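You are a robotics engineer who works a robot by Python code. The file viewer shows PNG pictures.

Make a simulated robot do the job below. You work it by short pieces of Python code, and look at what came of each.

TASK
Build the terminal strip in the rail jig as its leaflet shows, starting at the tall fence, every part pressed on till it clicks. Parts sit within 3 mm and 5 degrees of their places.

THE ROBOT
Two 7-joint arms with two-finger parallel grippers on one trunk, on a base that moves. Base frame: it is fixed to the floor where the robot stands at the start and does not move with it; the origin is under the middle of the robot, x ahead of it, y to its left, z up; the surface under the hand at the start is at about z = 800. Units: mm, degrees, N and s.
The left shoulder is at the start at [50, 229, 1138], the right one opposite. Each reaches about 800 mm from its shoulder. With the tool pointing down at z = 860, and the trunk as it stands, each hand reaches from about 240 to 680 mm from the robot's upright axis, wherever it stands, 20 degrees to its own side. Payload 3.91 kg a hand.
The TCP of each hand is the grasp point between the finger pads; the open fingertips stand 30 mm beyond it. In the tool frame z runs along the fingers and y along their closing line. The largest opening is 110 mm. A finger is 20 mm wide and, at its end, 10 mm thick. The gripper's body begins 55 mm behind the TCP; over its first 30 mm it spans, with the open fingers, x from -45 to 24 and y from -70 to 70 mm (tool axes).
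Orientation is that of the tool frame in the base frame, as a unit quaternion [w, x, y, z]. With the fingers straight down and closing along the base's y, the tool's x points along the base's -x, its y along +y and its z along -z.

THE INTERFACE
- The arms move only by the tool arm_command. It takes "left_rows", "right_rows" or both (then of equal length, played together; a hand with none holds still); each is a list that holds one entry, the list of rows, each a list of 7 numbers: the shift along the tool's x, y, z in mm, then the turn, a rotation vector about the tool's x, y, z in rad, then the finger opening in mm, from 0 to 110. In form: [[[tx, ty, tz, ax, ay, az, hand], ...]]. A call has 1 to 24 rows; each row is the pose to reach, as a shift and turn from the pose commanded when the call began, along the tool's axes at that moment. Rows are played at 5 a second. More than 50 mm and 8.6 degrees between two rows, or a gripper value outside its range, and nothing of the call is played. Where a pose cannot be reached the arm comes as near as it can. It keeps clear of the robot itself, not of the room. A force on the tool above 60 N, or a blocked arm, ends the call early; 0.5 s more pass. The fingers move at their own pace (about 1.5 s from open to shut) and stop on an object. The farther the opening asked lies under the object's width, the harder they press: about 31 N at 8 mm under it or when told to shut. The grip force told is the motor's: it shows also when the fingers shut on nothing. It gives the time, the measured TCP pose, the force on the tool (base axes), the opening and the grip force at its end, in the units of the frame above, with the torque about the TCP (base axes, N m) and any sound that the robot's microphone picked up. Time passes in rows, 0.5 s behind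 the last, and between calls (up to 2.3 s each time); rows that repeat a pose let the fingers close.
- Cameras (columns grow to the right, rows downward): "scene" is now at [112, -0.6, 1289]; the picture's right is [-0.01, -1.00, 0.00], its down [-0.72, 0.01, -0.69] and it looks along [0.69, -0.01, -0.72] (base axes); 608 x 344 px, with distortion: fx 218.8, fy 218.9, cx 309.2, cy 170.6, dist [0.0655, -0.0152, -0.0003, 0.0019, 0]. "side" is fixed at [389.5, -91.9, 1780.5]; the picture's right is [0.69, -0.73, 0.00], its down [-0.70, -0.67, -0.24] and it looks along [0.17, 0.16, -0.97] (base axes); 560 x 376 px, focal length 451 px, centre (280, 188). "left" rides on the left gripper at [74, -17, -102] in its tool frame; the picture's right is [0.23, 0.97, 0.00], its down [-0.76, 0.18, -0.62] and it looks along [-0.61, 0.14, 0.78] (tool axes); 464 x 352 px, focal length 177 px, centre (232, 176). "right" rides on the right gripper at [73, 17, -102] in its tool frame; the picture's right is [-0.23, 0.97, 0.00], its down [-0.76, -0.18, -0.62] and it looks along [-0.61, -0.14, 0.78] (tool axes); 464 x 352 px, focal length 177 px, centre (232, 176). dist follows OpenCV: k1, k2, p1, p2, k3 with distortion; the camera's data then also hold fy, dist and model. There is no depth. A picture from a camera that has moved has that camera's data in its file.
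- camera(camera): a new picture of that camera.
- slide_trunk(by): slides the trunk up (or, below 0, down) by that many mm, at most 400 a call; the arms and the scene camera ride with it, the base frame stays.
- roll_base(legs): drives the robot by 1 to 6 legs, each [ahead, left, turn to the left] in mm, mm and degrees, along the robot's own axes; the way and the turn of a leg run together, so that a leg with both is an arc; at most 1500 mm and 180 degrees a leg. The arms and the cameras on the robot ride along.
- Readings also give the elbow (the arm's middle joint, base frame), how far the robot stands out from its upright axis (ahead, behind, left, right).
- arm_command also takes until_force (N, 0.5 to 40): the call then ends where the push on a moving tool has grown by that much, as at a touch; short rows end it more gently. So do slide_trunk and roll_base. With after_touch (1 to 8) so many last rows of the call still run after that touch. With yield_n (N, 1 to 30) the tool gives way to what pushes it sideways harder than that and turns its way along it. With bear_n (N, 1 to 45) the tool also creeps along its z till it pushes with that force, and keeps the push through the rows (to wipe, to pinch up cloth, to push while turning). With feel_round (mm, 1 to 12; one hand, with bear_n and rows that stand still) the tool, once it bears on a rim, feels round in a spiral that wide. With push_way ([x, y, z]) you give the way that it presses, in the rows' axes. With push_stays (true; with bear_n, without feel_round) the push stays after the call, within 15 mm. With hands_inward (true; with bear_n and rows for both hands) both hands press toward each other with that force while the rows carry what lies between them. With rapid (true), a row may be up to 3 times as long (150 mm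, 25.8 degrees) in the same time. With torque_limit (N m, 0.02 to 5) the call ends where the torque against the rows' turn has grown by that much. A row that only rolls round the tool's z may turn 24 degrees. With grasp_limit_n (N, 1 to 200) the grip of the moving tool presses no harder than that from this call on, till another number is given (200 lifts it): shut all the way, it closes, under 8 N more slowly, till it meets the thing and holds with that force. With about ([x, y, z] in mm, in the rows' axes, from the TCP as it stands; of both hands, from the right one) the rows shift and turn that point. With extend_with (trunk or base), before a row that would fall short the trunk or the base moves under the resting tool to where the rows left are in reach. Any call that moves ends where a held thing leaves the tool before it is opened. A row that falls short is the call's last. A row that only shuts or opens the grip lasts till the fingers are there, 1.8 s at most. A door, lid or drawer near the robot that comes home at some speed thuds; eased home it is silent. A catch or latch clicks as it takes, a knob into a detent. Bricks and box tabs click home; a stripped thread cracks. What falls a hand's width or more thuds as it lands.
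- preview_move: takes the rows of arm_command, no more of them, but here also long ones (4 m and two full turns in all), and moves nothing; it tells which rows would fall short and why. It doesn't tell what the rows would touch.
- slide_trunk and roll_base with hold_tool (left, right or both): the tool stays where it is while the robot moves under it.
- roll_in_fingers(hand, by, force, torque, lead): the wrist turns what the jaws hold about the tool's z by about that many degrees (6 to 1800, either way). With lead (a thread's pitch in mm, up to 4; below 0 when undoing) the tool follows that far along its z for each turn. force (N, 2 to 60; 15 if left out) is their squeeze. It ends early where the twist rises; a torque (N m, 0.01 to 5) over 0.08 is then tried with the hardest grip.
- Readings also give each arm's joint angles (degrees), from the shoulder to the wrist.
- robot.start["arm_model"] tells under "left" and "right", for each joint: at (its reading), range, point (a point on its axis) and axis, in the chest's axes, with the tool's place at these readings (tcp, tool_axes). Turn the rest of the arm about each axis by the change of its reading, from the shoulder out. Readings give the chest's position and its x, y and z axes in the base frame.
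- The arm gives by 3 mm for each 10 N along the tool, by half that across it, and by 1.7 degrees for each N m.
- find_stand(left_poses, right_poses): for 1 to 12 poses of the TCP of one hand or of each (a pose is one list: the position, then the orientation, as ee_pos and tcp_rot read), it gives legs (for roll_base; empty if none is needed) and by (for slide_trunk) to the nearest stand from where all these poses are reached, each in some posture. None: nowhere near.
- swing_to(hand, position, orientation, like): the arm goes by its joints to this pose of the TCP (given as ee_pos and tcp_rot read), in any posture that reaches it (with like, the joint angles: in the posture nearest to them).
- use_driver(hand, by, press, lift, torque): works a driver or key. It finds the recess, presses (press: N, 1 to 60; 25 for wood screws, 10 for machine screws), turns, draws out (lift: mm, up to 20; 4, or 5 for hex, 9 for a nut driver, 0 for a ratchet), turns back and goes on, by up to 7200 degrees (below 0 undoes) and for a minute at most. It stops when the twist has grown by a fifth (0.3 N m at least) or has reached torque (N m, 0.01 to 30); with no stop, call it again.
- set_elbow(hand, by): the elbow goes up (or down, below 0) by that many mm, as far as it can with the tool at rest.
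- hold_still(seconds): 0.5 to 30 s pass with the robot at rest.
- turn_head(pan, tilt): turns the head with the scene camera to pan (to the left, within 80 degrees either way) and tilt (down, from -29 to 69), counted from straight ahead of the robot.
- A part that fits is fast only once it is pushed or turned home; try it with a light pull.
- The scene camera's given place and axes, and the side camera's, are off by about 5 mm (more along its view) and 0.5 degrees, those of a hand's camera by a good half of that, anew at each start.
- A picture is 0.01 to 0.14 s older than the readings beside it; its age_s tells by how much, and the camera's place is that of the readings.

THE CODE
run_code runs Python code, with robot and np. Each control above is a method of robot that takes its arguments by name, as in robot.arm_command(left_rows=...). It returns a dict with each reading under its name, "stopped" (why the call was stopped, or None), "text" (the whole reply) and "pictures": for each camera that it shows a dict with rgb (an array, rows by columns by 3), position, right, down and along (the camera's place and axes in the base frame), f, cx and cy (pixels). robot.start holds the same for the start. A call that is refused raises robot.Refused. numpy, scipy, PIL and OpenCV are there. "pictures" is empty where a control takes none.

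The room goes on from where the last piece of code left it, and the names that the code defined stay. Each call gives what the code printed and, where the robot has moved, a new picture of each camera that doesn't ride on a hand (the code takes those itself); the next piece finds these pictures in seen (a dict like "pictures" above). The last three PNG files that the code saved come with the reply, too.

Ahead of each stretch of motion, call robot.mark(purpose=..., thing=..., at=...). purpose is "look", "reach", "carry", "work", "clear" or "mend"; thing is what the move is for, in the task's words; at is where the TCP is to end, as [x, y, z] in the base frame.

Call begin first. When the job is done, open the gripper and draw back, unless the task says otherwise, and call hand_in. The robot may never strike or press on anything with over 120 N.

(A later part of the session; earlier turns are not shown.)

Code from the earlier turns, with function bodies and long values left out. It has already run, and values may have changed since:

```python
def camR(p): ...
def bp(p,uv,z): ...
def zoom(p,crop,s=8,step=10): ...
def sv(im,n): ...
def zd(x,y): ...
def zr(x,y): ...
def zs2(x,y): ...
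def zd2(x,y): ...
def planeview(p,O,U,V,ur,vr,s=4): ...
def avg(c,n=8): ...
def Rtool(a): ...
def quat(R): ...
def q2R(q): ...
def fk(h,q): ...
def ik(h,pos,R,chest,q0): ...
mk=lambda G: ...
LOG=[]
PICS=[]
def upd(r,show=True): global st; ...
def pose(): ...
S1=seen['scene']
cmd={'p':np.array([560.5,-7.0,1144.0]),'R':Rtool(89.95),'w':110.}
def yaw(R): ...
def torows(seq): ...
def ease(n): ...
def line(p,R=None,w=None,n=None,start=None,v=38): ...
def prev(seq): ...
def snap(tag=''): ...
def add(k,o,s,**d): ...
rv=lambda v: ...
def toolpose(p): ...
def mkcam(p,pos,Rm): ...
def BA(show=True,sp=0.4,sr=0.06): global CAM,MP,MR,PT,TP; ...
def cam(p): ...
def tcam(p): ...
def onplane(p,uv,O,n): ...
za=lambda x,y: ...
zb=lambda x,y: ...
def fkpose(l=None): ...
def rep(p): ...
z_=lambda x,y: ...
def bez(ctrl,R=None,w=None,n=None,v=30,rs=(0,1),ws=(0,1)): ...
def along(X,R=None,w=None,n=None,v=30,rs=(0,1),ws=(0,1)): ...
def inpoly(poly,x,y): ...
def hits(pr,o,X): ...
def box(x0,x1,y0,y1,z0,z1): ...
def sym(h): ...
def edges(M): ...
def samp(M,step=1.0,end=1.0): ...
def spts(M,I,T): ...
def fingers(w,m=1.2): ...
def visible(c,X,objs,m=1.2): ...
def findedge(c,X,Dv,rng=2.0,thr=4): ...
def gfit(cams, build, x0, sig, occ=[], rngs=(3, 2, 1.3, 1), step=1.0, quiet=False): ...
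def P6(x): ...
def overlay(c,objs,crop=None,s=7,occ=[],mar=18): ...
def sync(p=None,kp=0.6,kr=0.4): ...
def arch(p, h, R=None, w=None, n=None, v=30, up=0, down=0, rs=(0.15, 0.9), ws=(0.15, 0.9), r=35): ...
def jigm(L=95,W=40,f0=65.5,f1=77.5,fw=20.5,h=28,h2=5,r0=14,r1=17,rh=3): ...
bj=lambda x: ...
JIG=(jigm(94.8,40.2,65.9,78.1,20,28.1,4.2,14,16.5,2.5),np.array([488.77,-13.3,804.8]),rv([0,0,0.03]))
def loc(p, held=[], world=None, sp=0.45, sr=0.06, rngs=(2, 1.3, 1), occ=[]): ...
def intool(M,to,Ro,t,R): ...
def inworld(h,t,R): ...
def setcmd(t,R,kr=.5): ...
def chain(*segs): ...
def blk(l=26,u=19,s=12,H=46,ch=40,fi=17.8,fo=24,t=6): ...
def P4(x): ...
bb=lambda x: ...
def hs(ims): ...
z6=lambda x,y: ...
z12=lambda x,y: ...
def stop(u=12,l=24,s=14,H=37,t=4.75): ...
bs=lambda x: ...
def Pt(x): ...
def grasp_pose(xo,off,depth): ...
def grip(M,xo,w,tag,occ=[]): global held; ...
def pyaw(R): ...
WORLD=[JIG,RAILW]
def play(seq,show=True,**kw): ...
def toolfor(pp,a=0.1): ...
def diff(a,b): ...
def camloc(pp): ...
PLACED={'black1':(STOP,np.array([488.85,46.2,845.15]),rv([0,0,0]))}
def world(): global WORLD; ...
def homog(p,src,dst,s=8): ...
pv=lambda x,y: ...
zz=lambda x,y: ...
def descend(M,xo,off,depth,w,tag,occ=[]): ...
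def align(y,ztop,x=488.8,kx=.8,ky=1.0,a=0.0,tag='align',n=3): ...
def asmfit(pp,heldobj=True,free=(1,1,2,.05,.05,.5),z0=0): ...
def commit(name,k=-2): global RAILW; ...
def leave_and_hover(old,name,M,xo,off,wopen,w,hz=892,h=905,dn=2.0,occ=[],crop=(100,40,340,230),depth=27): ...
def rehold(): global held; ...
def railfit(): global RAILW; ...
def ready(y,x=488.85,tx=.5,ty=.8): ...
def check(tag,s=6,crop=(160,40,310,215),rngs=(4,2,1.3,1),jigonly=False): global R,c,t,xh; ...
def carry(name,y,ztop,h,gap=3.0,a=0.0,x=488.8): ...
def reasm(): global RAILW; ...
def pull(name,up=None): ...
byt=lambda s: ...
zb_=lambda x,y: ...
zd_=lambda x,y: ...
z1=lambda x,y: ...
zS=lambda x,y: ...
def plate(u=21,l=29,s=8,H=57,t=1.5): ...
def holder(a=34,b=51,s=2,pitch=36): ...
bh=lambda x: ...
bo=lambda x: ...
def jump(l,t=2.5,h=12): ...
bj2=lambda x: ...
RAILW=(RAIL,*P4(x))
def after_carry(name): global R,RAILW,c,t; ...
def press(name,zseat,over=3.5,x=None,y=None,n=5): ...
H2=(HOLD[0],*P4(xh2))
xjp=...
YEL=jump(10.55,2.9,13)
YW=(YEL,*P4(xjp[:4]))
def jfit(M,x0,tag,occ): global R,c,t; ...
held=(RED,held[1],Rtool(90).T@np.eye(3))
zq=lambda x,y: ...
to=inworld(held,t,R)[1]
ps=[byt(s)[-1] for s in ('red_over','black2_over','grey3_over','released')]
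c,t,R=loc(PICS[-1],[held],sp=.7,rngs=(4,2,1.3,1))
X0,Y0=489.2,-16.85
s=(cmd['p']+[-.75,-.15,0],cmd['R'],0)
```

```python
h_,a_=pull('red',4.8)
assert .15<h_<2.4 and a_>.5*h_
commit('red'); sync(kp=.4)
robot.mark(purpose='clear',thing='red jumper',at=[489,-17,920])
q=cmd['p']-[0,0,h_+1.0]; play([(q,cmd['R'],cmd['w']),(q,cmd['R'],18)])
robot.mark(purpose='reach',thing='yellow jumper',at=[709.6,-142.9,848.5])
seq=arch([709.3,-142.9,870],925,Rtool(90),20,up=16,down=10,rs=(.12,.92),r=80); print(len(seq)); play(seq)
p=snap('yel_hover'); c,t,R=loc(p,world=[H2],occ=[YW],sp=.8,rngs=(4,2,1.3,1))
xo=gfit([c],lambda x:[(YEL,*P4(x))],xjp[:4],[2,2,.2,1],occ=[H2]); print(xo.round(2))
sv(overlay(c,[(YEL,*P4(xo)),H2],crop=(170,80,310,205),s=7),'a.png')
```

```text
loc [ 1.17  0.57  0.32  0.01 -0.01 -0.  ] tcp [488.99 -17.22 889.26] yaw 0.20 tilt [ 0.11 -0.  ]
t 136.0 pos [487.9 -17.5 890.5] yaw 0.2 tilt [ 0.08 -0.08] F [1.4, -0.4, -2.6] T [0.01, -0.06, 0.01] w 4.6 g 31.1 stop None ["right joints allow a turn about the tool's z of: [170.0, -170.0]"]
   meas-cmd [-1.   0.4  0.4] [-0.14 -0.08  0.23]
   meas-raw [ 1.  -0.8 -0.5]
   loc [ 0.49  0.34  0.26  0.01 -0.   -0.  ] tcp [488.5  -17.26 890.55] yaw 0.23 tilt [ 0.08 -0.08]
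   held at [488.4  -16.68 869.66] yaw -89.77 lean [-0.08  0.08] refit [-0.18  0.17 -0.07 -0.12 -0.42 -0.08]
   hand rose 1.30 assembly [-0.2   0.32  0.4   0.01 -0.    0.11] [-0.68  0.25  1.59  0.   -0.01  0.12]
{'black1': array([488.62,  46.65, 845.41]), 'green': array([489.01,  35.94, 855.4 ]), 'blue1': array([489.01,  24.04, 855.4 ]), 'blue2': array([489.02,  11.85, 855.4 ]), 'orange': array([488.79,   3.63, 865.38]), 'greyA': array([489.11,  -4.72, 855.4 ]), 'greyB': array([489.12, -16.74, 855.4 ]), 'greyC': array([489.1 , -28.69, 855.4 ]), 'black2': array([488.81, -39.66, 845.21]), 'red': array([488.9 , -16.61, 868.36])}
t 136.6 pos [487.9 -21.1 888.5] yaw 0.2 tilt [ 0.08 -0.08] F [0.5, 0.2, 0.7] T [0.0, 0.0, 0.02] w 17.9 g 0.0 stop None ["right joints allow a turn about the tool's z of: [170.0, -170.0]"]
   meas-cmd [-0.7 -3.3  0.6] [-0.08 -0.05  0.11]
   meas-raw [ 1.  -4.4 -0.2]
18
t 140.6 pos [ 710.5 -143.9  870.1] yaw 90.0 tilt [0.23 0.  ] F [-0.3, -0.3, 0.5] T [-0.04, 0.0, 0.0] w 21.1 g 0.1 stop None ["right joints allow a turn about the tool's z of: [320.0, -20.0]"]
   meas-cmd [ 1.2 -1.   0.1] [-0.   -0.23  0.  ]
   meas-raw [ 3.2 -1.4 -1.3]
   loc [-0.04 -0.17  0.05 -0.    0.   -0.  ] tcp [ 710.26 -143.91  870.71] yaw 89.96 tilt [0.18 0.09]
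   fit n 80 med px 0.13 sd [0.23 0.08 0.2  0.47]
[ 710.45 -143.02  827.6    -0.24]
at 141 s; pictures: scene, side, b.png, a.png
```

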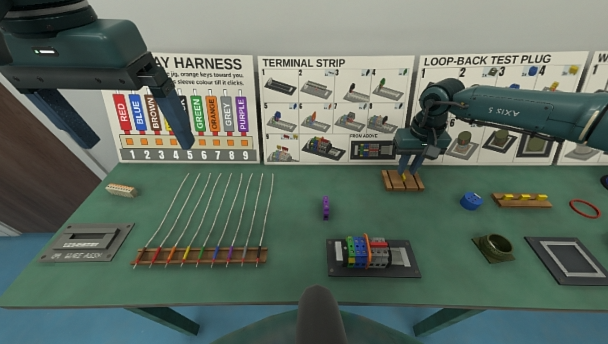

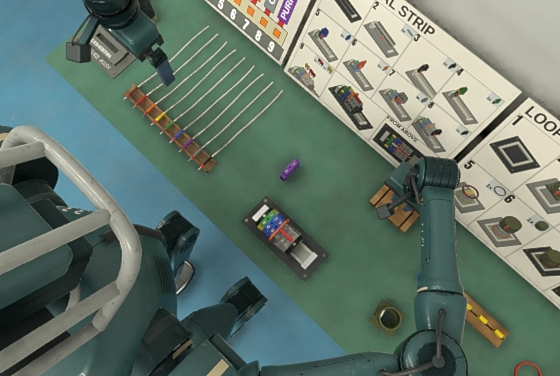

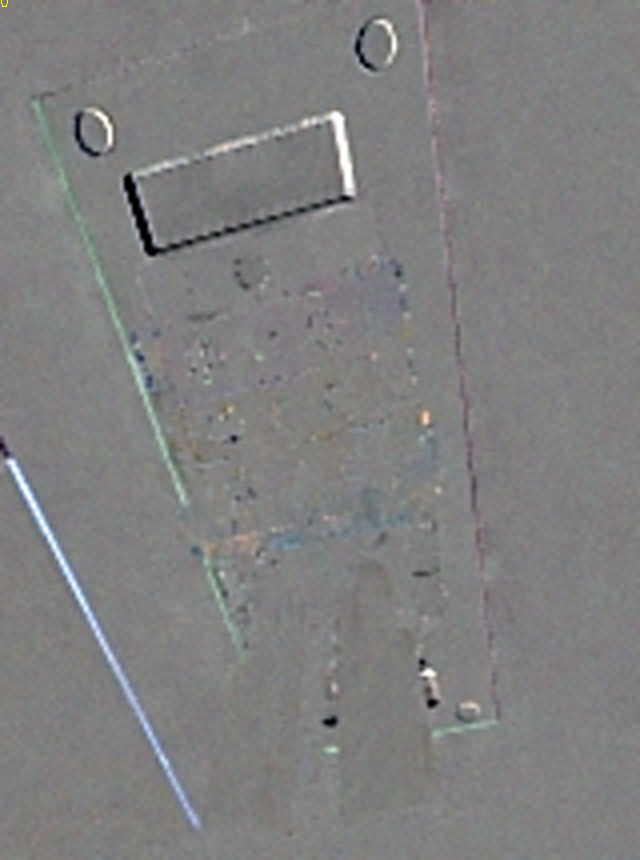

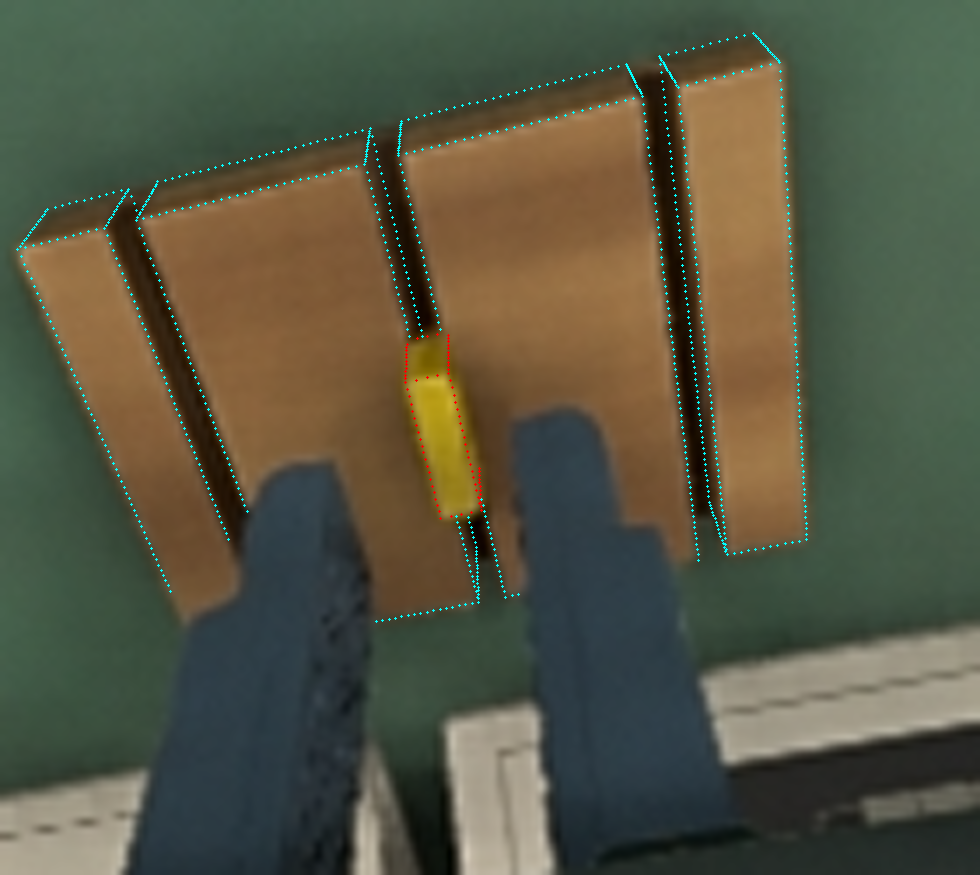

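```python
sync(kp=.7)
play(line([709.0,-142.7,848.4],Rtool(90.0),15,n=4))
xo=jfit(YEL,xo,'yel_down',[]); it=(xo[:3]-t)@R
assert abs(it[1])<2.2 and -3.2<it[0]<.8 and 19.5<it[2]<22.6
q=cmd['p']+[-.6*(it[0]+1.3),.9*(it[1]+.15),0]; play([(q,cmd['R'],12),(q,cmd['R'],0)])
xd=xo.copy(); xo=jfit(YEL,xo,'yel_grip',[]); print((xd[:3]-t)@R)
```

```text
t 141.7 pos [ 707.2 -141.9  847.6] yaw 90.0 tilt [0.11 0.  ] F [0.6, -0.3, -0.3] T [-0.01, 0.0, 0.03] w 14.7 g 0.2 stop None ["right joints allow a turn about the tool's z of: [310.0, -20.0]"]
   meas-cmd [-1.8  0.8 -0.8] [ 0.   -0.11  0.  ]
   meas-raw [ 0.9 -0.2 -1.7]
   loc [ 0.47 -0.31  0.43 -0.    0.    0.  ] tcp [ 708.04 -142.59  847.77] yaw 89.96 tilt [0.08 0.06]
   fit n 67 med px 0.13 sd [0.23 0.09 0.2  0.54]
   part [ 710.69 -143.16  827.59    0.22] in tool [-2.63 -0.59 20.18]
t 142.5 pos [ 709.5 -143.6  848.1] yaw 90.0 tilt [0.11 0.  ] F [0.1, -0.4, 0.3] T [0.0, -0.01, -0.01] w 5.0 g 31.3 stop None ["right joints allow a turn about the tool's z of: [320.0, -20.0]"]
   meas-cmd [-0.3 -0.5 -0.3] [ 0.   -0.11  0.  ]
   meas-raw [ 2.4 -1.5 -1.2]
   loc [ 0.67  0.2   0.45  0.    0.   -0.  ] tcp [ 709.82 -143.42  847.87] yaw 89.97 tilt [0.12 0.06]
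   fit n 2 med px 0.25 sd [0.4 1.  0.2 1. ]
   part [ 711.23 -143.15  827.61    0.22] in tool [-1.36  0.24 20.26]
[-0.82710394  0.23959885 20.27398326]
at 143 s; pictures: scene, side, a.png
```

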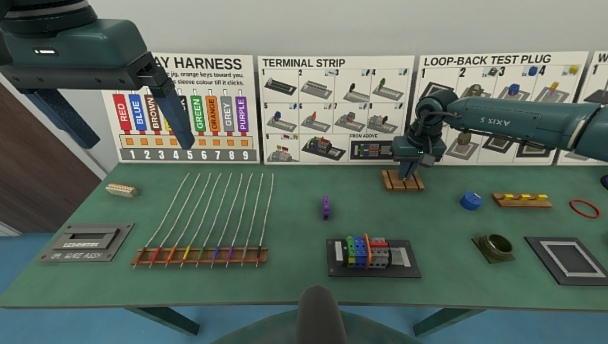

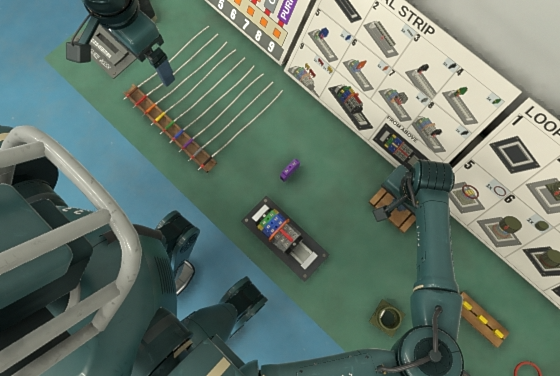

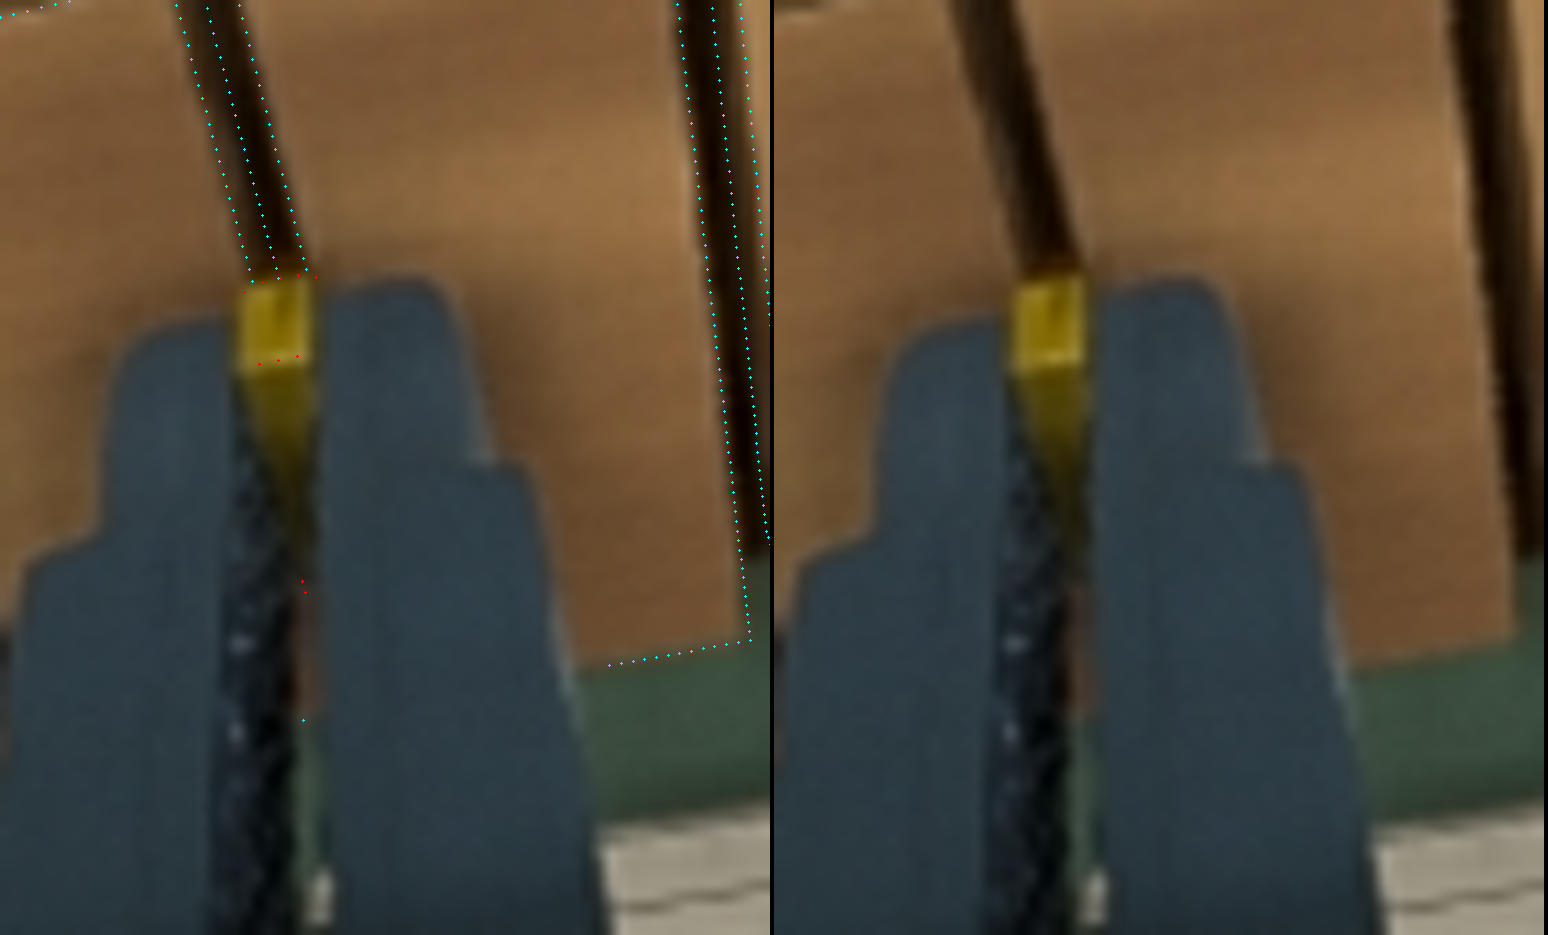

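```python
held=(YEL,np.array([-1.1,-.2,20.27]),Rtool(90).T@np.eye(3))
sync(kp=.5,kr=.3); g,Rg=toolfor([489.0,17.9,886],0)
robot.mark(purpose='carry',thing='yellow jumper',at=[489.2,19,888.7])
seq=arch(g,932,Rg,up=25,down=6,rs=(.12,.92),r=60); print(len(seq)); play(seq)
def check2(tag,jigonly=False):
    global c,t,R
    p=snap(tag); c,t,R=loc(p,[held],sp=.7,rngs=(4,2,1.3,1),world=[JIG] if jigonly else None,occ=WORLD[1:] if jigonly else []); M,to,Ro=inworld(held,t,R); print('   held at',to.round(2))
    sv(hs([overlay(c,[(M,to,Ro)]+WORLD,crop=(190,70,290,190),s=8),zoom(p,(190,70,290,190),8,1000)]),'a.png')
check2('yel_over',True); x,o=asmfit(PICS[-1],free=(1,1,2,.5,.05,.5)); print('   assembly',x.round(2)); reasm()
```

```text
18
t 146.6 pos [489.7  18.8 906.4] yaw 0.2 tilt [0. 0.] F [1.0, 0.2, -0.5] T [-0.01, -0.03, 0.01] w 5.0 g 31.4 stop None ["right joints allow a turn about the tool's z of: [170.0, -170.0]"]
   meas-cmd [ 0.5 -0.2  0.1] [-0.   -0.    0.16]
   meas-raw [ 2.5 -2.1 -1. ]
   loc [ 0.04 -0.15  0.12 -0.01  0.   -0.  ] tcp [489.34  18.88 906.83] yaw 0.09 tilt [-0.02 -0.02]
   held at [489.13  17.77 886.56]
   assembly [-0.33 -0.39  0.22 -0.42 -0.01  0.09]
   {'black1': array([488.25,  46.23, 845.4 ]), 'green': array([488.65,  35.52, 855.4 ]), 'blue1': array([488.66,  23.62, 855.4 ]), 'blue2': array([488.68,  11.44, 855.4 ]), 'orange': array([488.46,   3.21, 865.38]), 'greyA': array([488.79,  -5.14, 855.4 ]), 'greyB': array([488.81, -17.16, 855.4 ]), 'greyC': array([488.81, -29.11, 855.4 ]), 'black2': array([488.53, -40.08, 845.21]), 'red': array([488.6 , -17.02, 868.36])}
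at 147 s; pictures: scene, side, a.png
```

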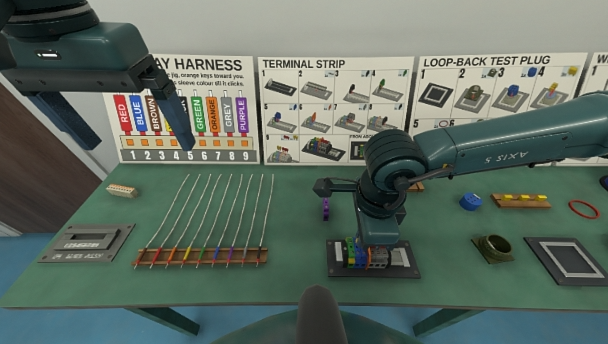

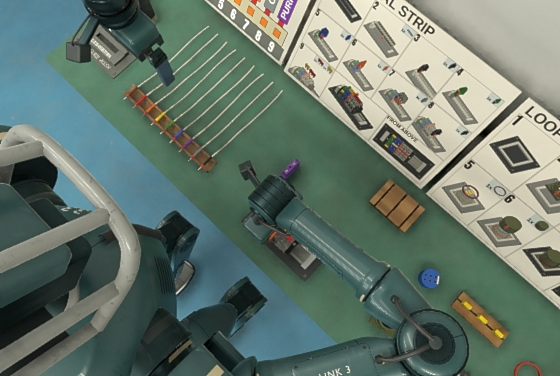

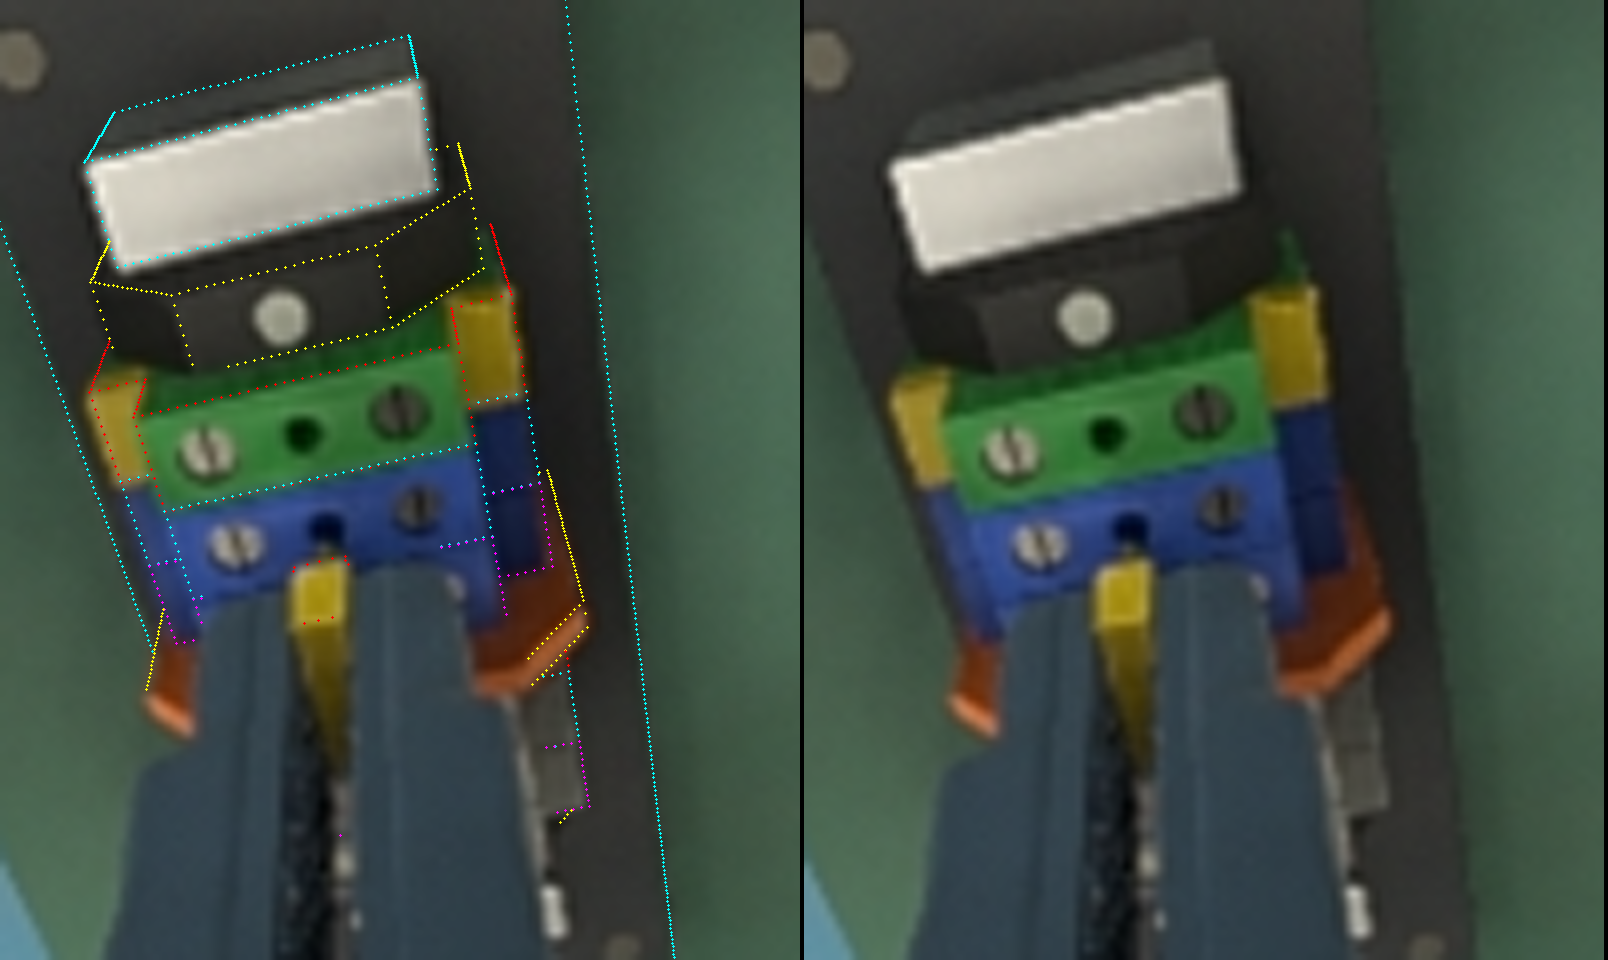

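```python
hb=bp(c,np.array([190+326/8,70+529/8]),855.6); print(hb)
held=(YEL,np.array([-1.25,-.2,20.27]),held[2])
X0=(hb[0]+488.67)/2; Y0=((hb[1]-6.1)+17.53)/2; print(X0,Y0)
to=inworld(held,t,R)[1]
robot.mark(purpose='work',thing='yellow jumper',at=[X0+.2,Y0+1.25,888.7])
play(line(cmd['p']+[.8*(X0-to[0]),.8*(Y0-to[1]),881-to[2]],n=2)); check2('yel_align')
to=inworld(held,t,R)[1]; assert abs(to[0]-X0)<1.2 and abs(to[1]-Y0)<1.2
s=(cmd['p']+[.85*(X0-to[0]),.85*(Y0-to[1]),-.5],cmd['R'],0)
play([s]+line(s[0]+[0,0,868.4-3.3-to[2]+.5],n=7,start=s),until_force=13)
check2('yel_on')
```

```text
[488.48089611  23.54533197 855.6       ]
488.575448055407 17.487665983192112
t 147.2 pos [490.3  17.7 900.2] yaw 0.2 tilt [-0.08 -0.08] F [-0.3, -0.7, 0.6] T [0.01, -0.02, -0.03] w 5.0 g 31.1 stop None ["right joints allow a turn about the tool's z of: [170.0, -170.0]"]
   meas-cmd [ 1.5 -1.2 -0.5] [-0.08  0.08  0.16]
   meas-raw [ 3.5 -3.1 -1.6]
   loc [-0.4   0.07  0.61 -0.01  0.    0.  ] tcp [489.44  18.03 900.94] yaw 0.11 tilt [-0.09 -0.03]
   held at [489.21  16.77 880.67]
t 149.0 pos [488.9  18.3 888.1] yaw 0.2 tilt [ 0.08 -0.08] F [-0.1, -0.6, 7.1] T [-0.1, 0.04, -0.02] w 5.0 g 31.0 stop None ["right joints allow a turn about the tool's z of: [170.0, -170.0]", 'heard: snap']
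   meas-cmd [ 0.7 -1.2  3. ] [-0.08 -0.08  0.16]
   meas-raw [ 2.7 -3.1  1.9]
   loc [ 0.14 -0.13  0.85  0.01 -0.   -0.01] tcp [488.7   18.56 888.65] yaw 0.12 tilt [ 0.1  -0.08]
   held at [488.54  17.28 868.38]
at 149 s; pictures: scene, side, a.png
```

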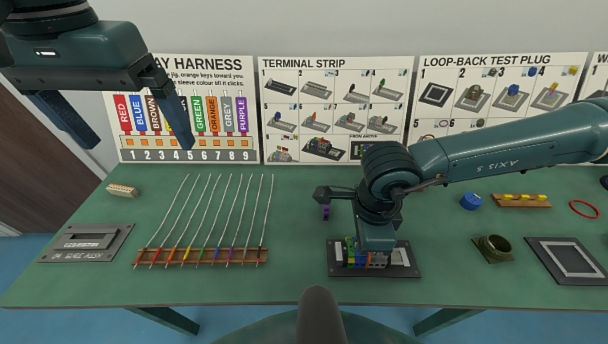

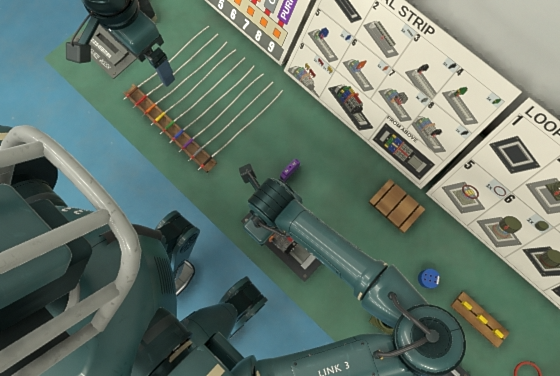

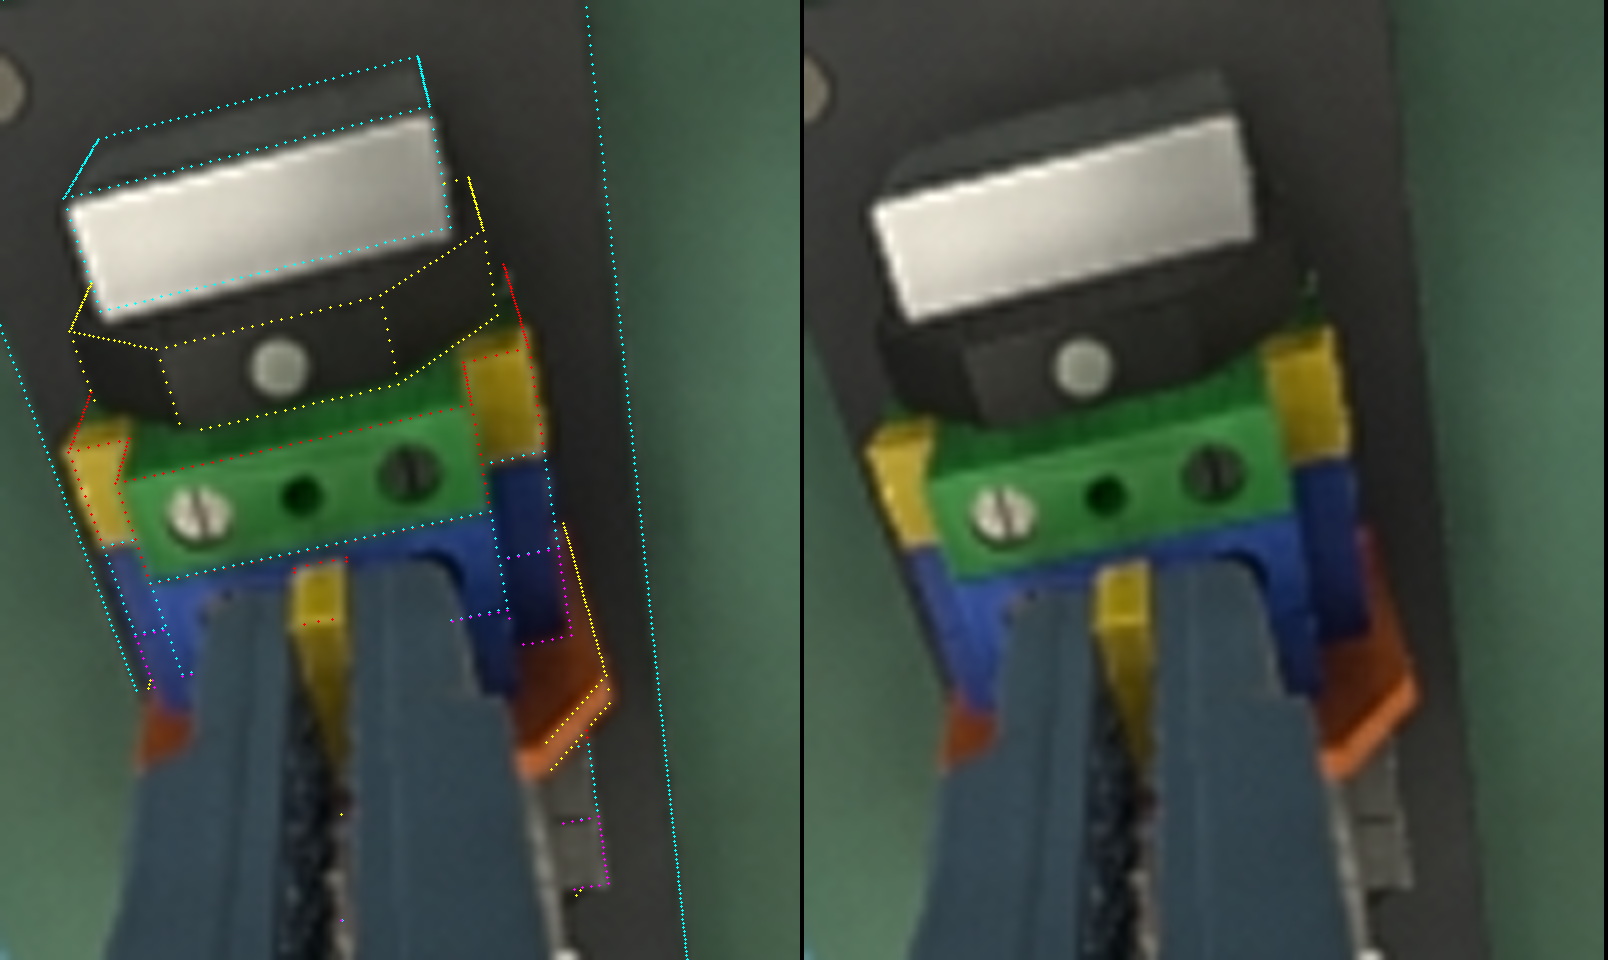

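```python
z0=loc(PICS[-1],[held],sp=.7,rngs=(4,2,1.3,1),world=[JIG],occ=WORLD[1:])[1][2]
play(line(cmd['p']+[0,.6,5.0],n=2)); check2('yel_pull',True)
a=asmfit(PICS[-2])[0]; b=asmfit(PICS[-1])[0]; h_=t[2]-z0; print('hand rose',h_,a.round(2),b.round(2))
sv(zoom(diff(PICS[-2],PICS[-1]),(150,0,310,215),4,1000),'b.png')
assert .15<h_<2.4 and b[2]-a[2]>.5*h_
commit('yellow'); sync(kp=.4)
robot.mark(purpose='clear',thing='yellow jumper',at=[489,-35,985])
q=cmd['p']-[0,0,h_+1.0]; play([(q,cmd['R'],cmd['w']),(q,cmd['R'],18)])
play(bez([q+[0,0,45],q+[0,0,70],[489,-35,985]],None,100,n=9,ws=(.2,1)))
p=snap('final'); c,t,R=loc(p,sp=.7,rngs=(4,2,1.3,1),world=[JIG],occ=WORLD[1:])
x,o=asmfit(p,heldobj=False,free=(1,1,2,1,1,.5)); print('assembly',x.round(2))
sv(hs([overlay(c,[JIG]+o,crop=(170,0,290,170),s=7),zoom(p,(170,0,290,170),7,1000)]),'a.png')
```

```text
loc [ 0.09  0.31  0.24 -0.01  0.    0.  ] tcp [488.66  19.   888.03] yaw 0.13 tilt [ 0.1 -0.1]
t 149.6 pos [488.6  18.4 888.4] yaw 0.0 tilt [ 0.08 -0.08] F [1.5, -1.7, -3.9] T [-0.09, -0.19, -0.01] w 5.0 g 30.1 stop None ["right joints allow a turn about the tool's z of: [170.0, -170.0]"]
   meas-cmd [ 0.4 -1.7 -1.7] [-0.08 -0.08 -0.  ]
   meas-raw [ 2.4 -3.6 -2.8]
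   loc [ 0.23  0.31  0.26 -0.   -0.    0.  ] tcp [488.41  19.18 888.33] yaw 0.04 tilt [ 0.11 -0.14]
   held at [488.25  17.88 868.07]
hand rose 0.30123362544134125 [ 0.    0.66 -0.47 -0.01  0.01  0.08] [-0.18  0.78 -0.21 -0.02  0.   -0.03]
{'black1': array([488.24,  47.08, 845.4 ]), 'green': array([488.65,  36.37, 855.4 ]), 'blue1': array([488.67,  24.47, 855.4 ]), 'blue2': array([488.69,  12.29, 855.4 ]), 'orange': array([488.48,   4.06, 865.38]), 'greyA': array([488.82,  -4.29, 855.4 ]), 'greyB': array([488.85, -16.31, 855.4 ]), 'greyC': array([488.85, -28.26, 855.4 ]), 'black2': array([488.58, -39.23, 845.21]), 'red': array([488.63, -16.18, 868.36]), 'yellow': array([488.49,  17.72, 867.76])}
t 150.5 pos [488.   20.5 890.6] yaw 0.0 tilt [ 0.32 -0.16] F [-0.1, -0.2, 0.0] T [-0.01, 0.03, -0.04] w 17.8 g 0.0 stop None ["right joints allow a turn about the tool's z of: [170.0, -170.0]"]
   meas-cmd [-0.2  0.9  2.6] [-0.11 -0.28 -0.02]
   meas-raw [ 1.8 -1.5  0.7]
t 152.6 pos [488.8 -33.1 987.1] yaw 0.2 tilt [0.24 0.41] F [0.0, -0.3, -0.1] T [-0.01, -0.01, 0.0] w 100.0 g 0.1 stop None ["right joints allow a turn about the tool's z of: [180.0, -160.0]"]
   meas-cmd [-0.2  1.9  2.1] [ 0.46 -0.2   0.15]
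   meas-raw [ 1.9 -0.5  0.2]
   loc [ 0.32 -0.51  0.18 -0.01 -0.01 -0.  ] tcp [488.11 -34.21 987.31] yaw 0.05 tilt [0.24 0.28]
assembly [-0.15  0.13  1.55  0.12  0.19 -0.41]
at 153 s; pictures: scene, side, b.png, a.png
```

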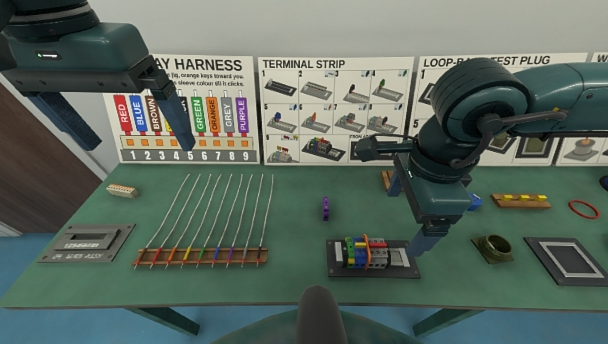

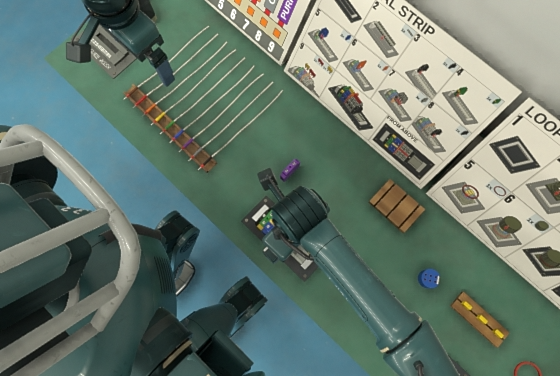

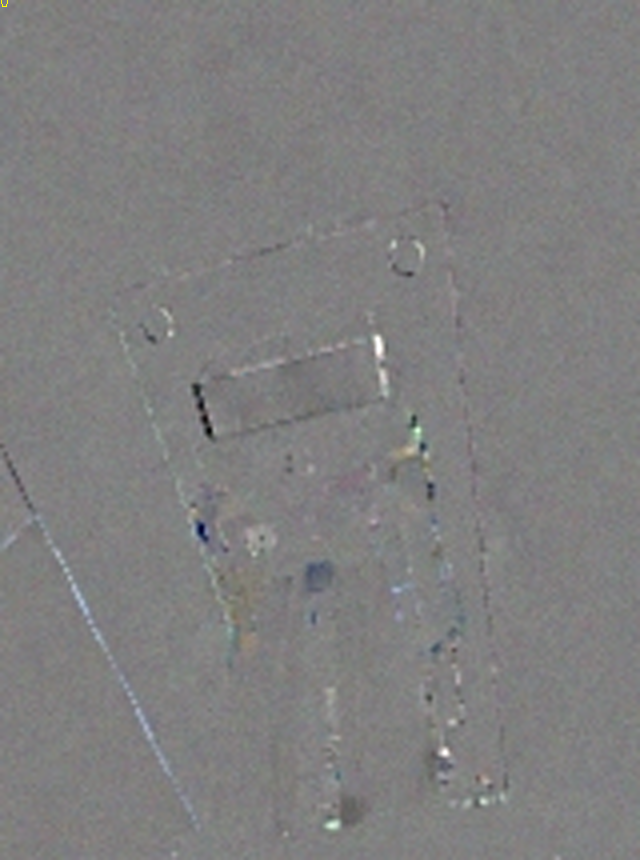

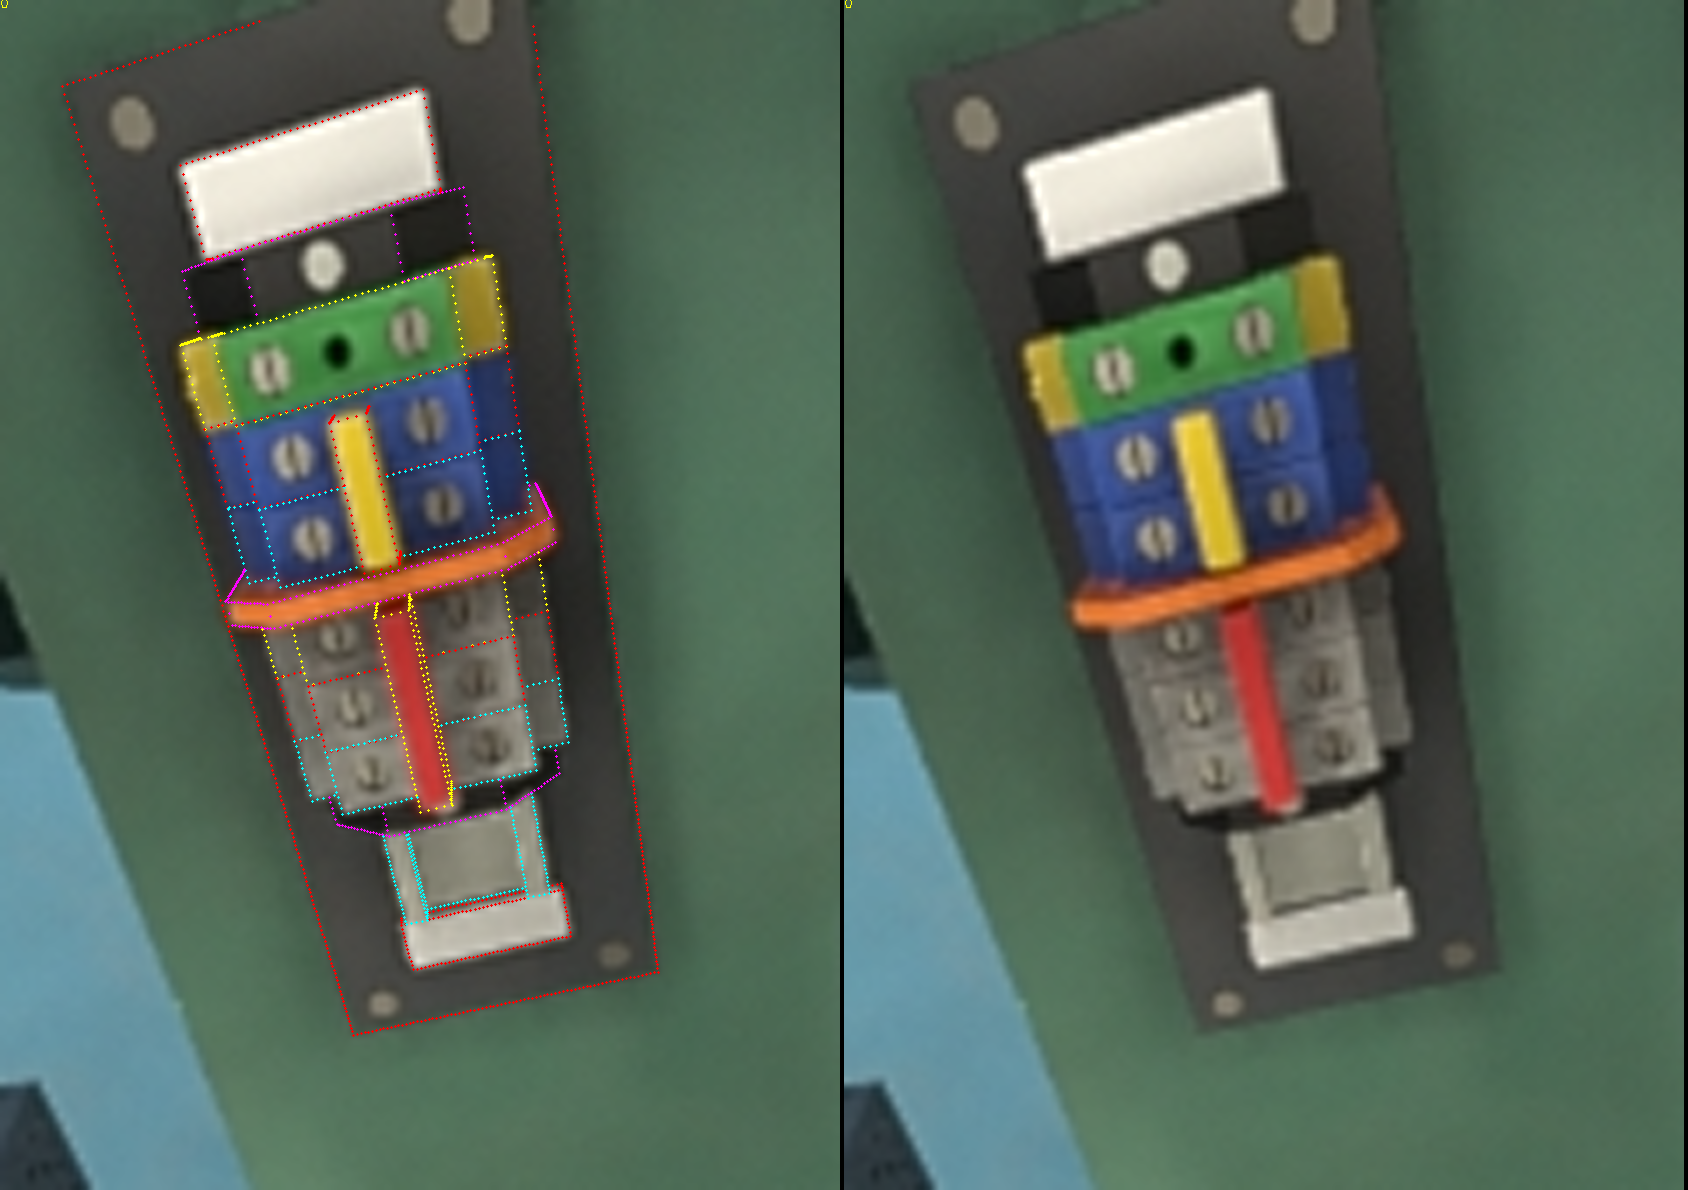

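```python
Lf=robot.camera(camera='left')['pictures']['left']; Sf=seen['scene']
objs=[RAILW]+list(PLACED.values()); ims=[]
for k,x0 in ((Lf,None),(mkcam(Sf,Sf['position']+CAM['S1']['position']-S1['position'],camR(CAM['S1'])@camR(S1).T@camR(Sf)),None)):
    bb_=lambda x:[(M,tt+x[:3],RR) for M,tt,RR in [JIG]+objs]
    x=gfit([k],bb_,[0,0,0],[5,5,.1],rngs=(6,4,3,2,1.3),step=2,quiet=True)
    bb_=lambda x:[(JIG[0],JIG[1]+x[:3],JIG[2])]+[(M,tt+x[:3]+[0,0,x[3]],RR) for M,tt,RR in objs]
    x=gfit([k],bb_,[*x,0],[5,5,3,3],rngs=(2,1.3,1),step=2); print(x.round(2))
    ims.append(overlay(k,bb_(x),crop=(0,0,115,70) if k is Lf else (320,222,430,285),s=8))
sv(hs(ims),'a.png')
sv(hs([zoom(Lf,(0,0,115,70),8,1000),zoom(Sf,(320,222,430,285),8,1000)]),'b.png')
sv(np.vstack([zoom(S1,(0,150,608,310),3,1000),zoom(Sf,(0,150,608,310),3,1000)]),'c.png')
print([l['time'] for l in LOG if 'heard' in l['text']],{x for l in LOG for x in l['text'].split('\n') if x.startswith('heard')})
```

```text
fit n 687 med px 0.19 sd [0.12 0.49 0.8  0.28]
[ 1.37  3.71 -4.35  3.69]
   fit n 1540 med px 0.18 sd [0.17 0.11 0.44 0.24]
[-0.61 -0.2  -0.18 -0.77]
[32.3, 45.2, 55.9, 66.9, 78.4, 89.0, 101.0, 110.7, 121.4, 135.1, 149.0] {'heard: snap'}
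at 153 s; pictures: a.png, b.png, c.png
```

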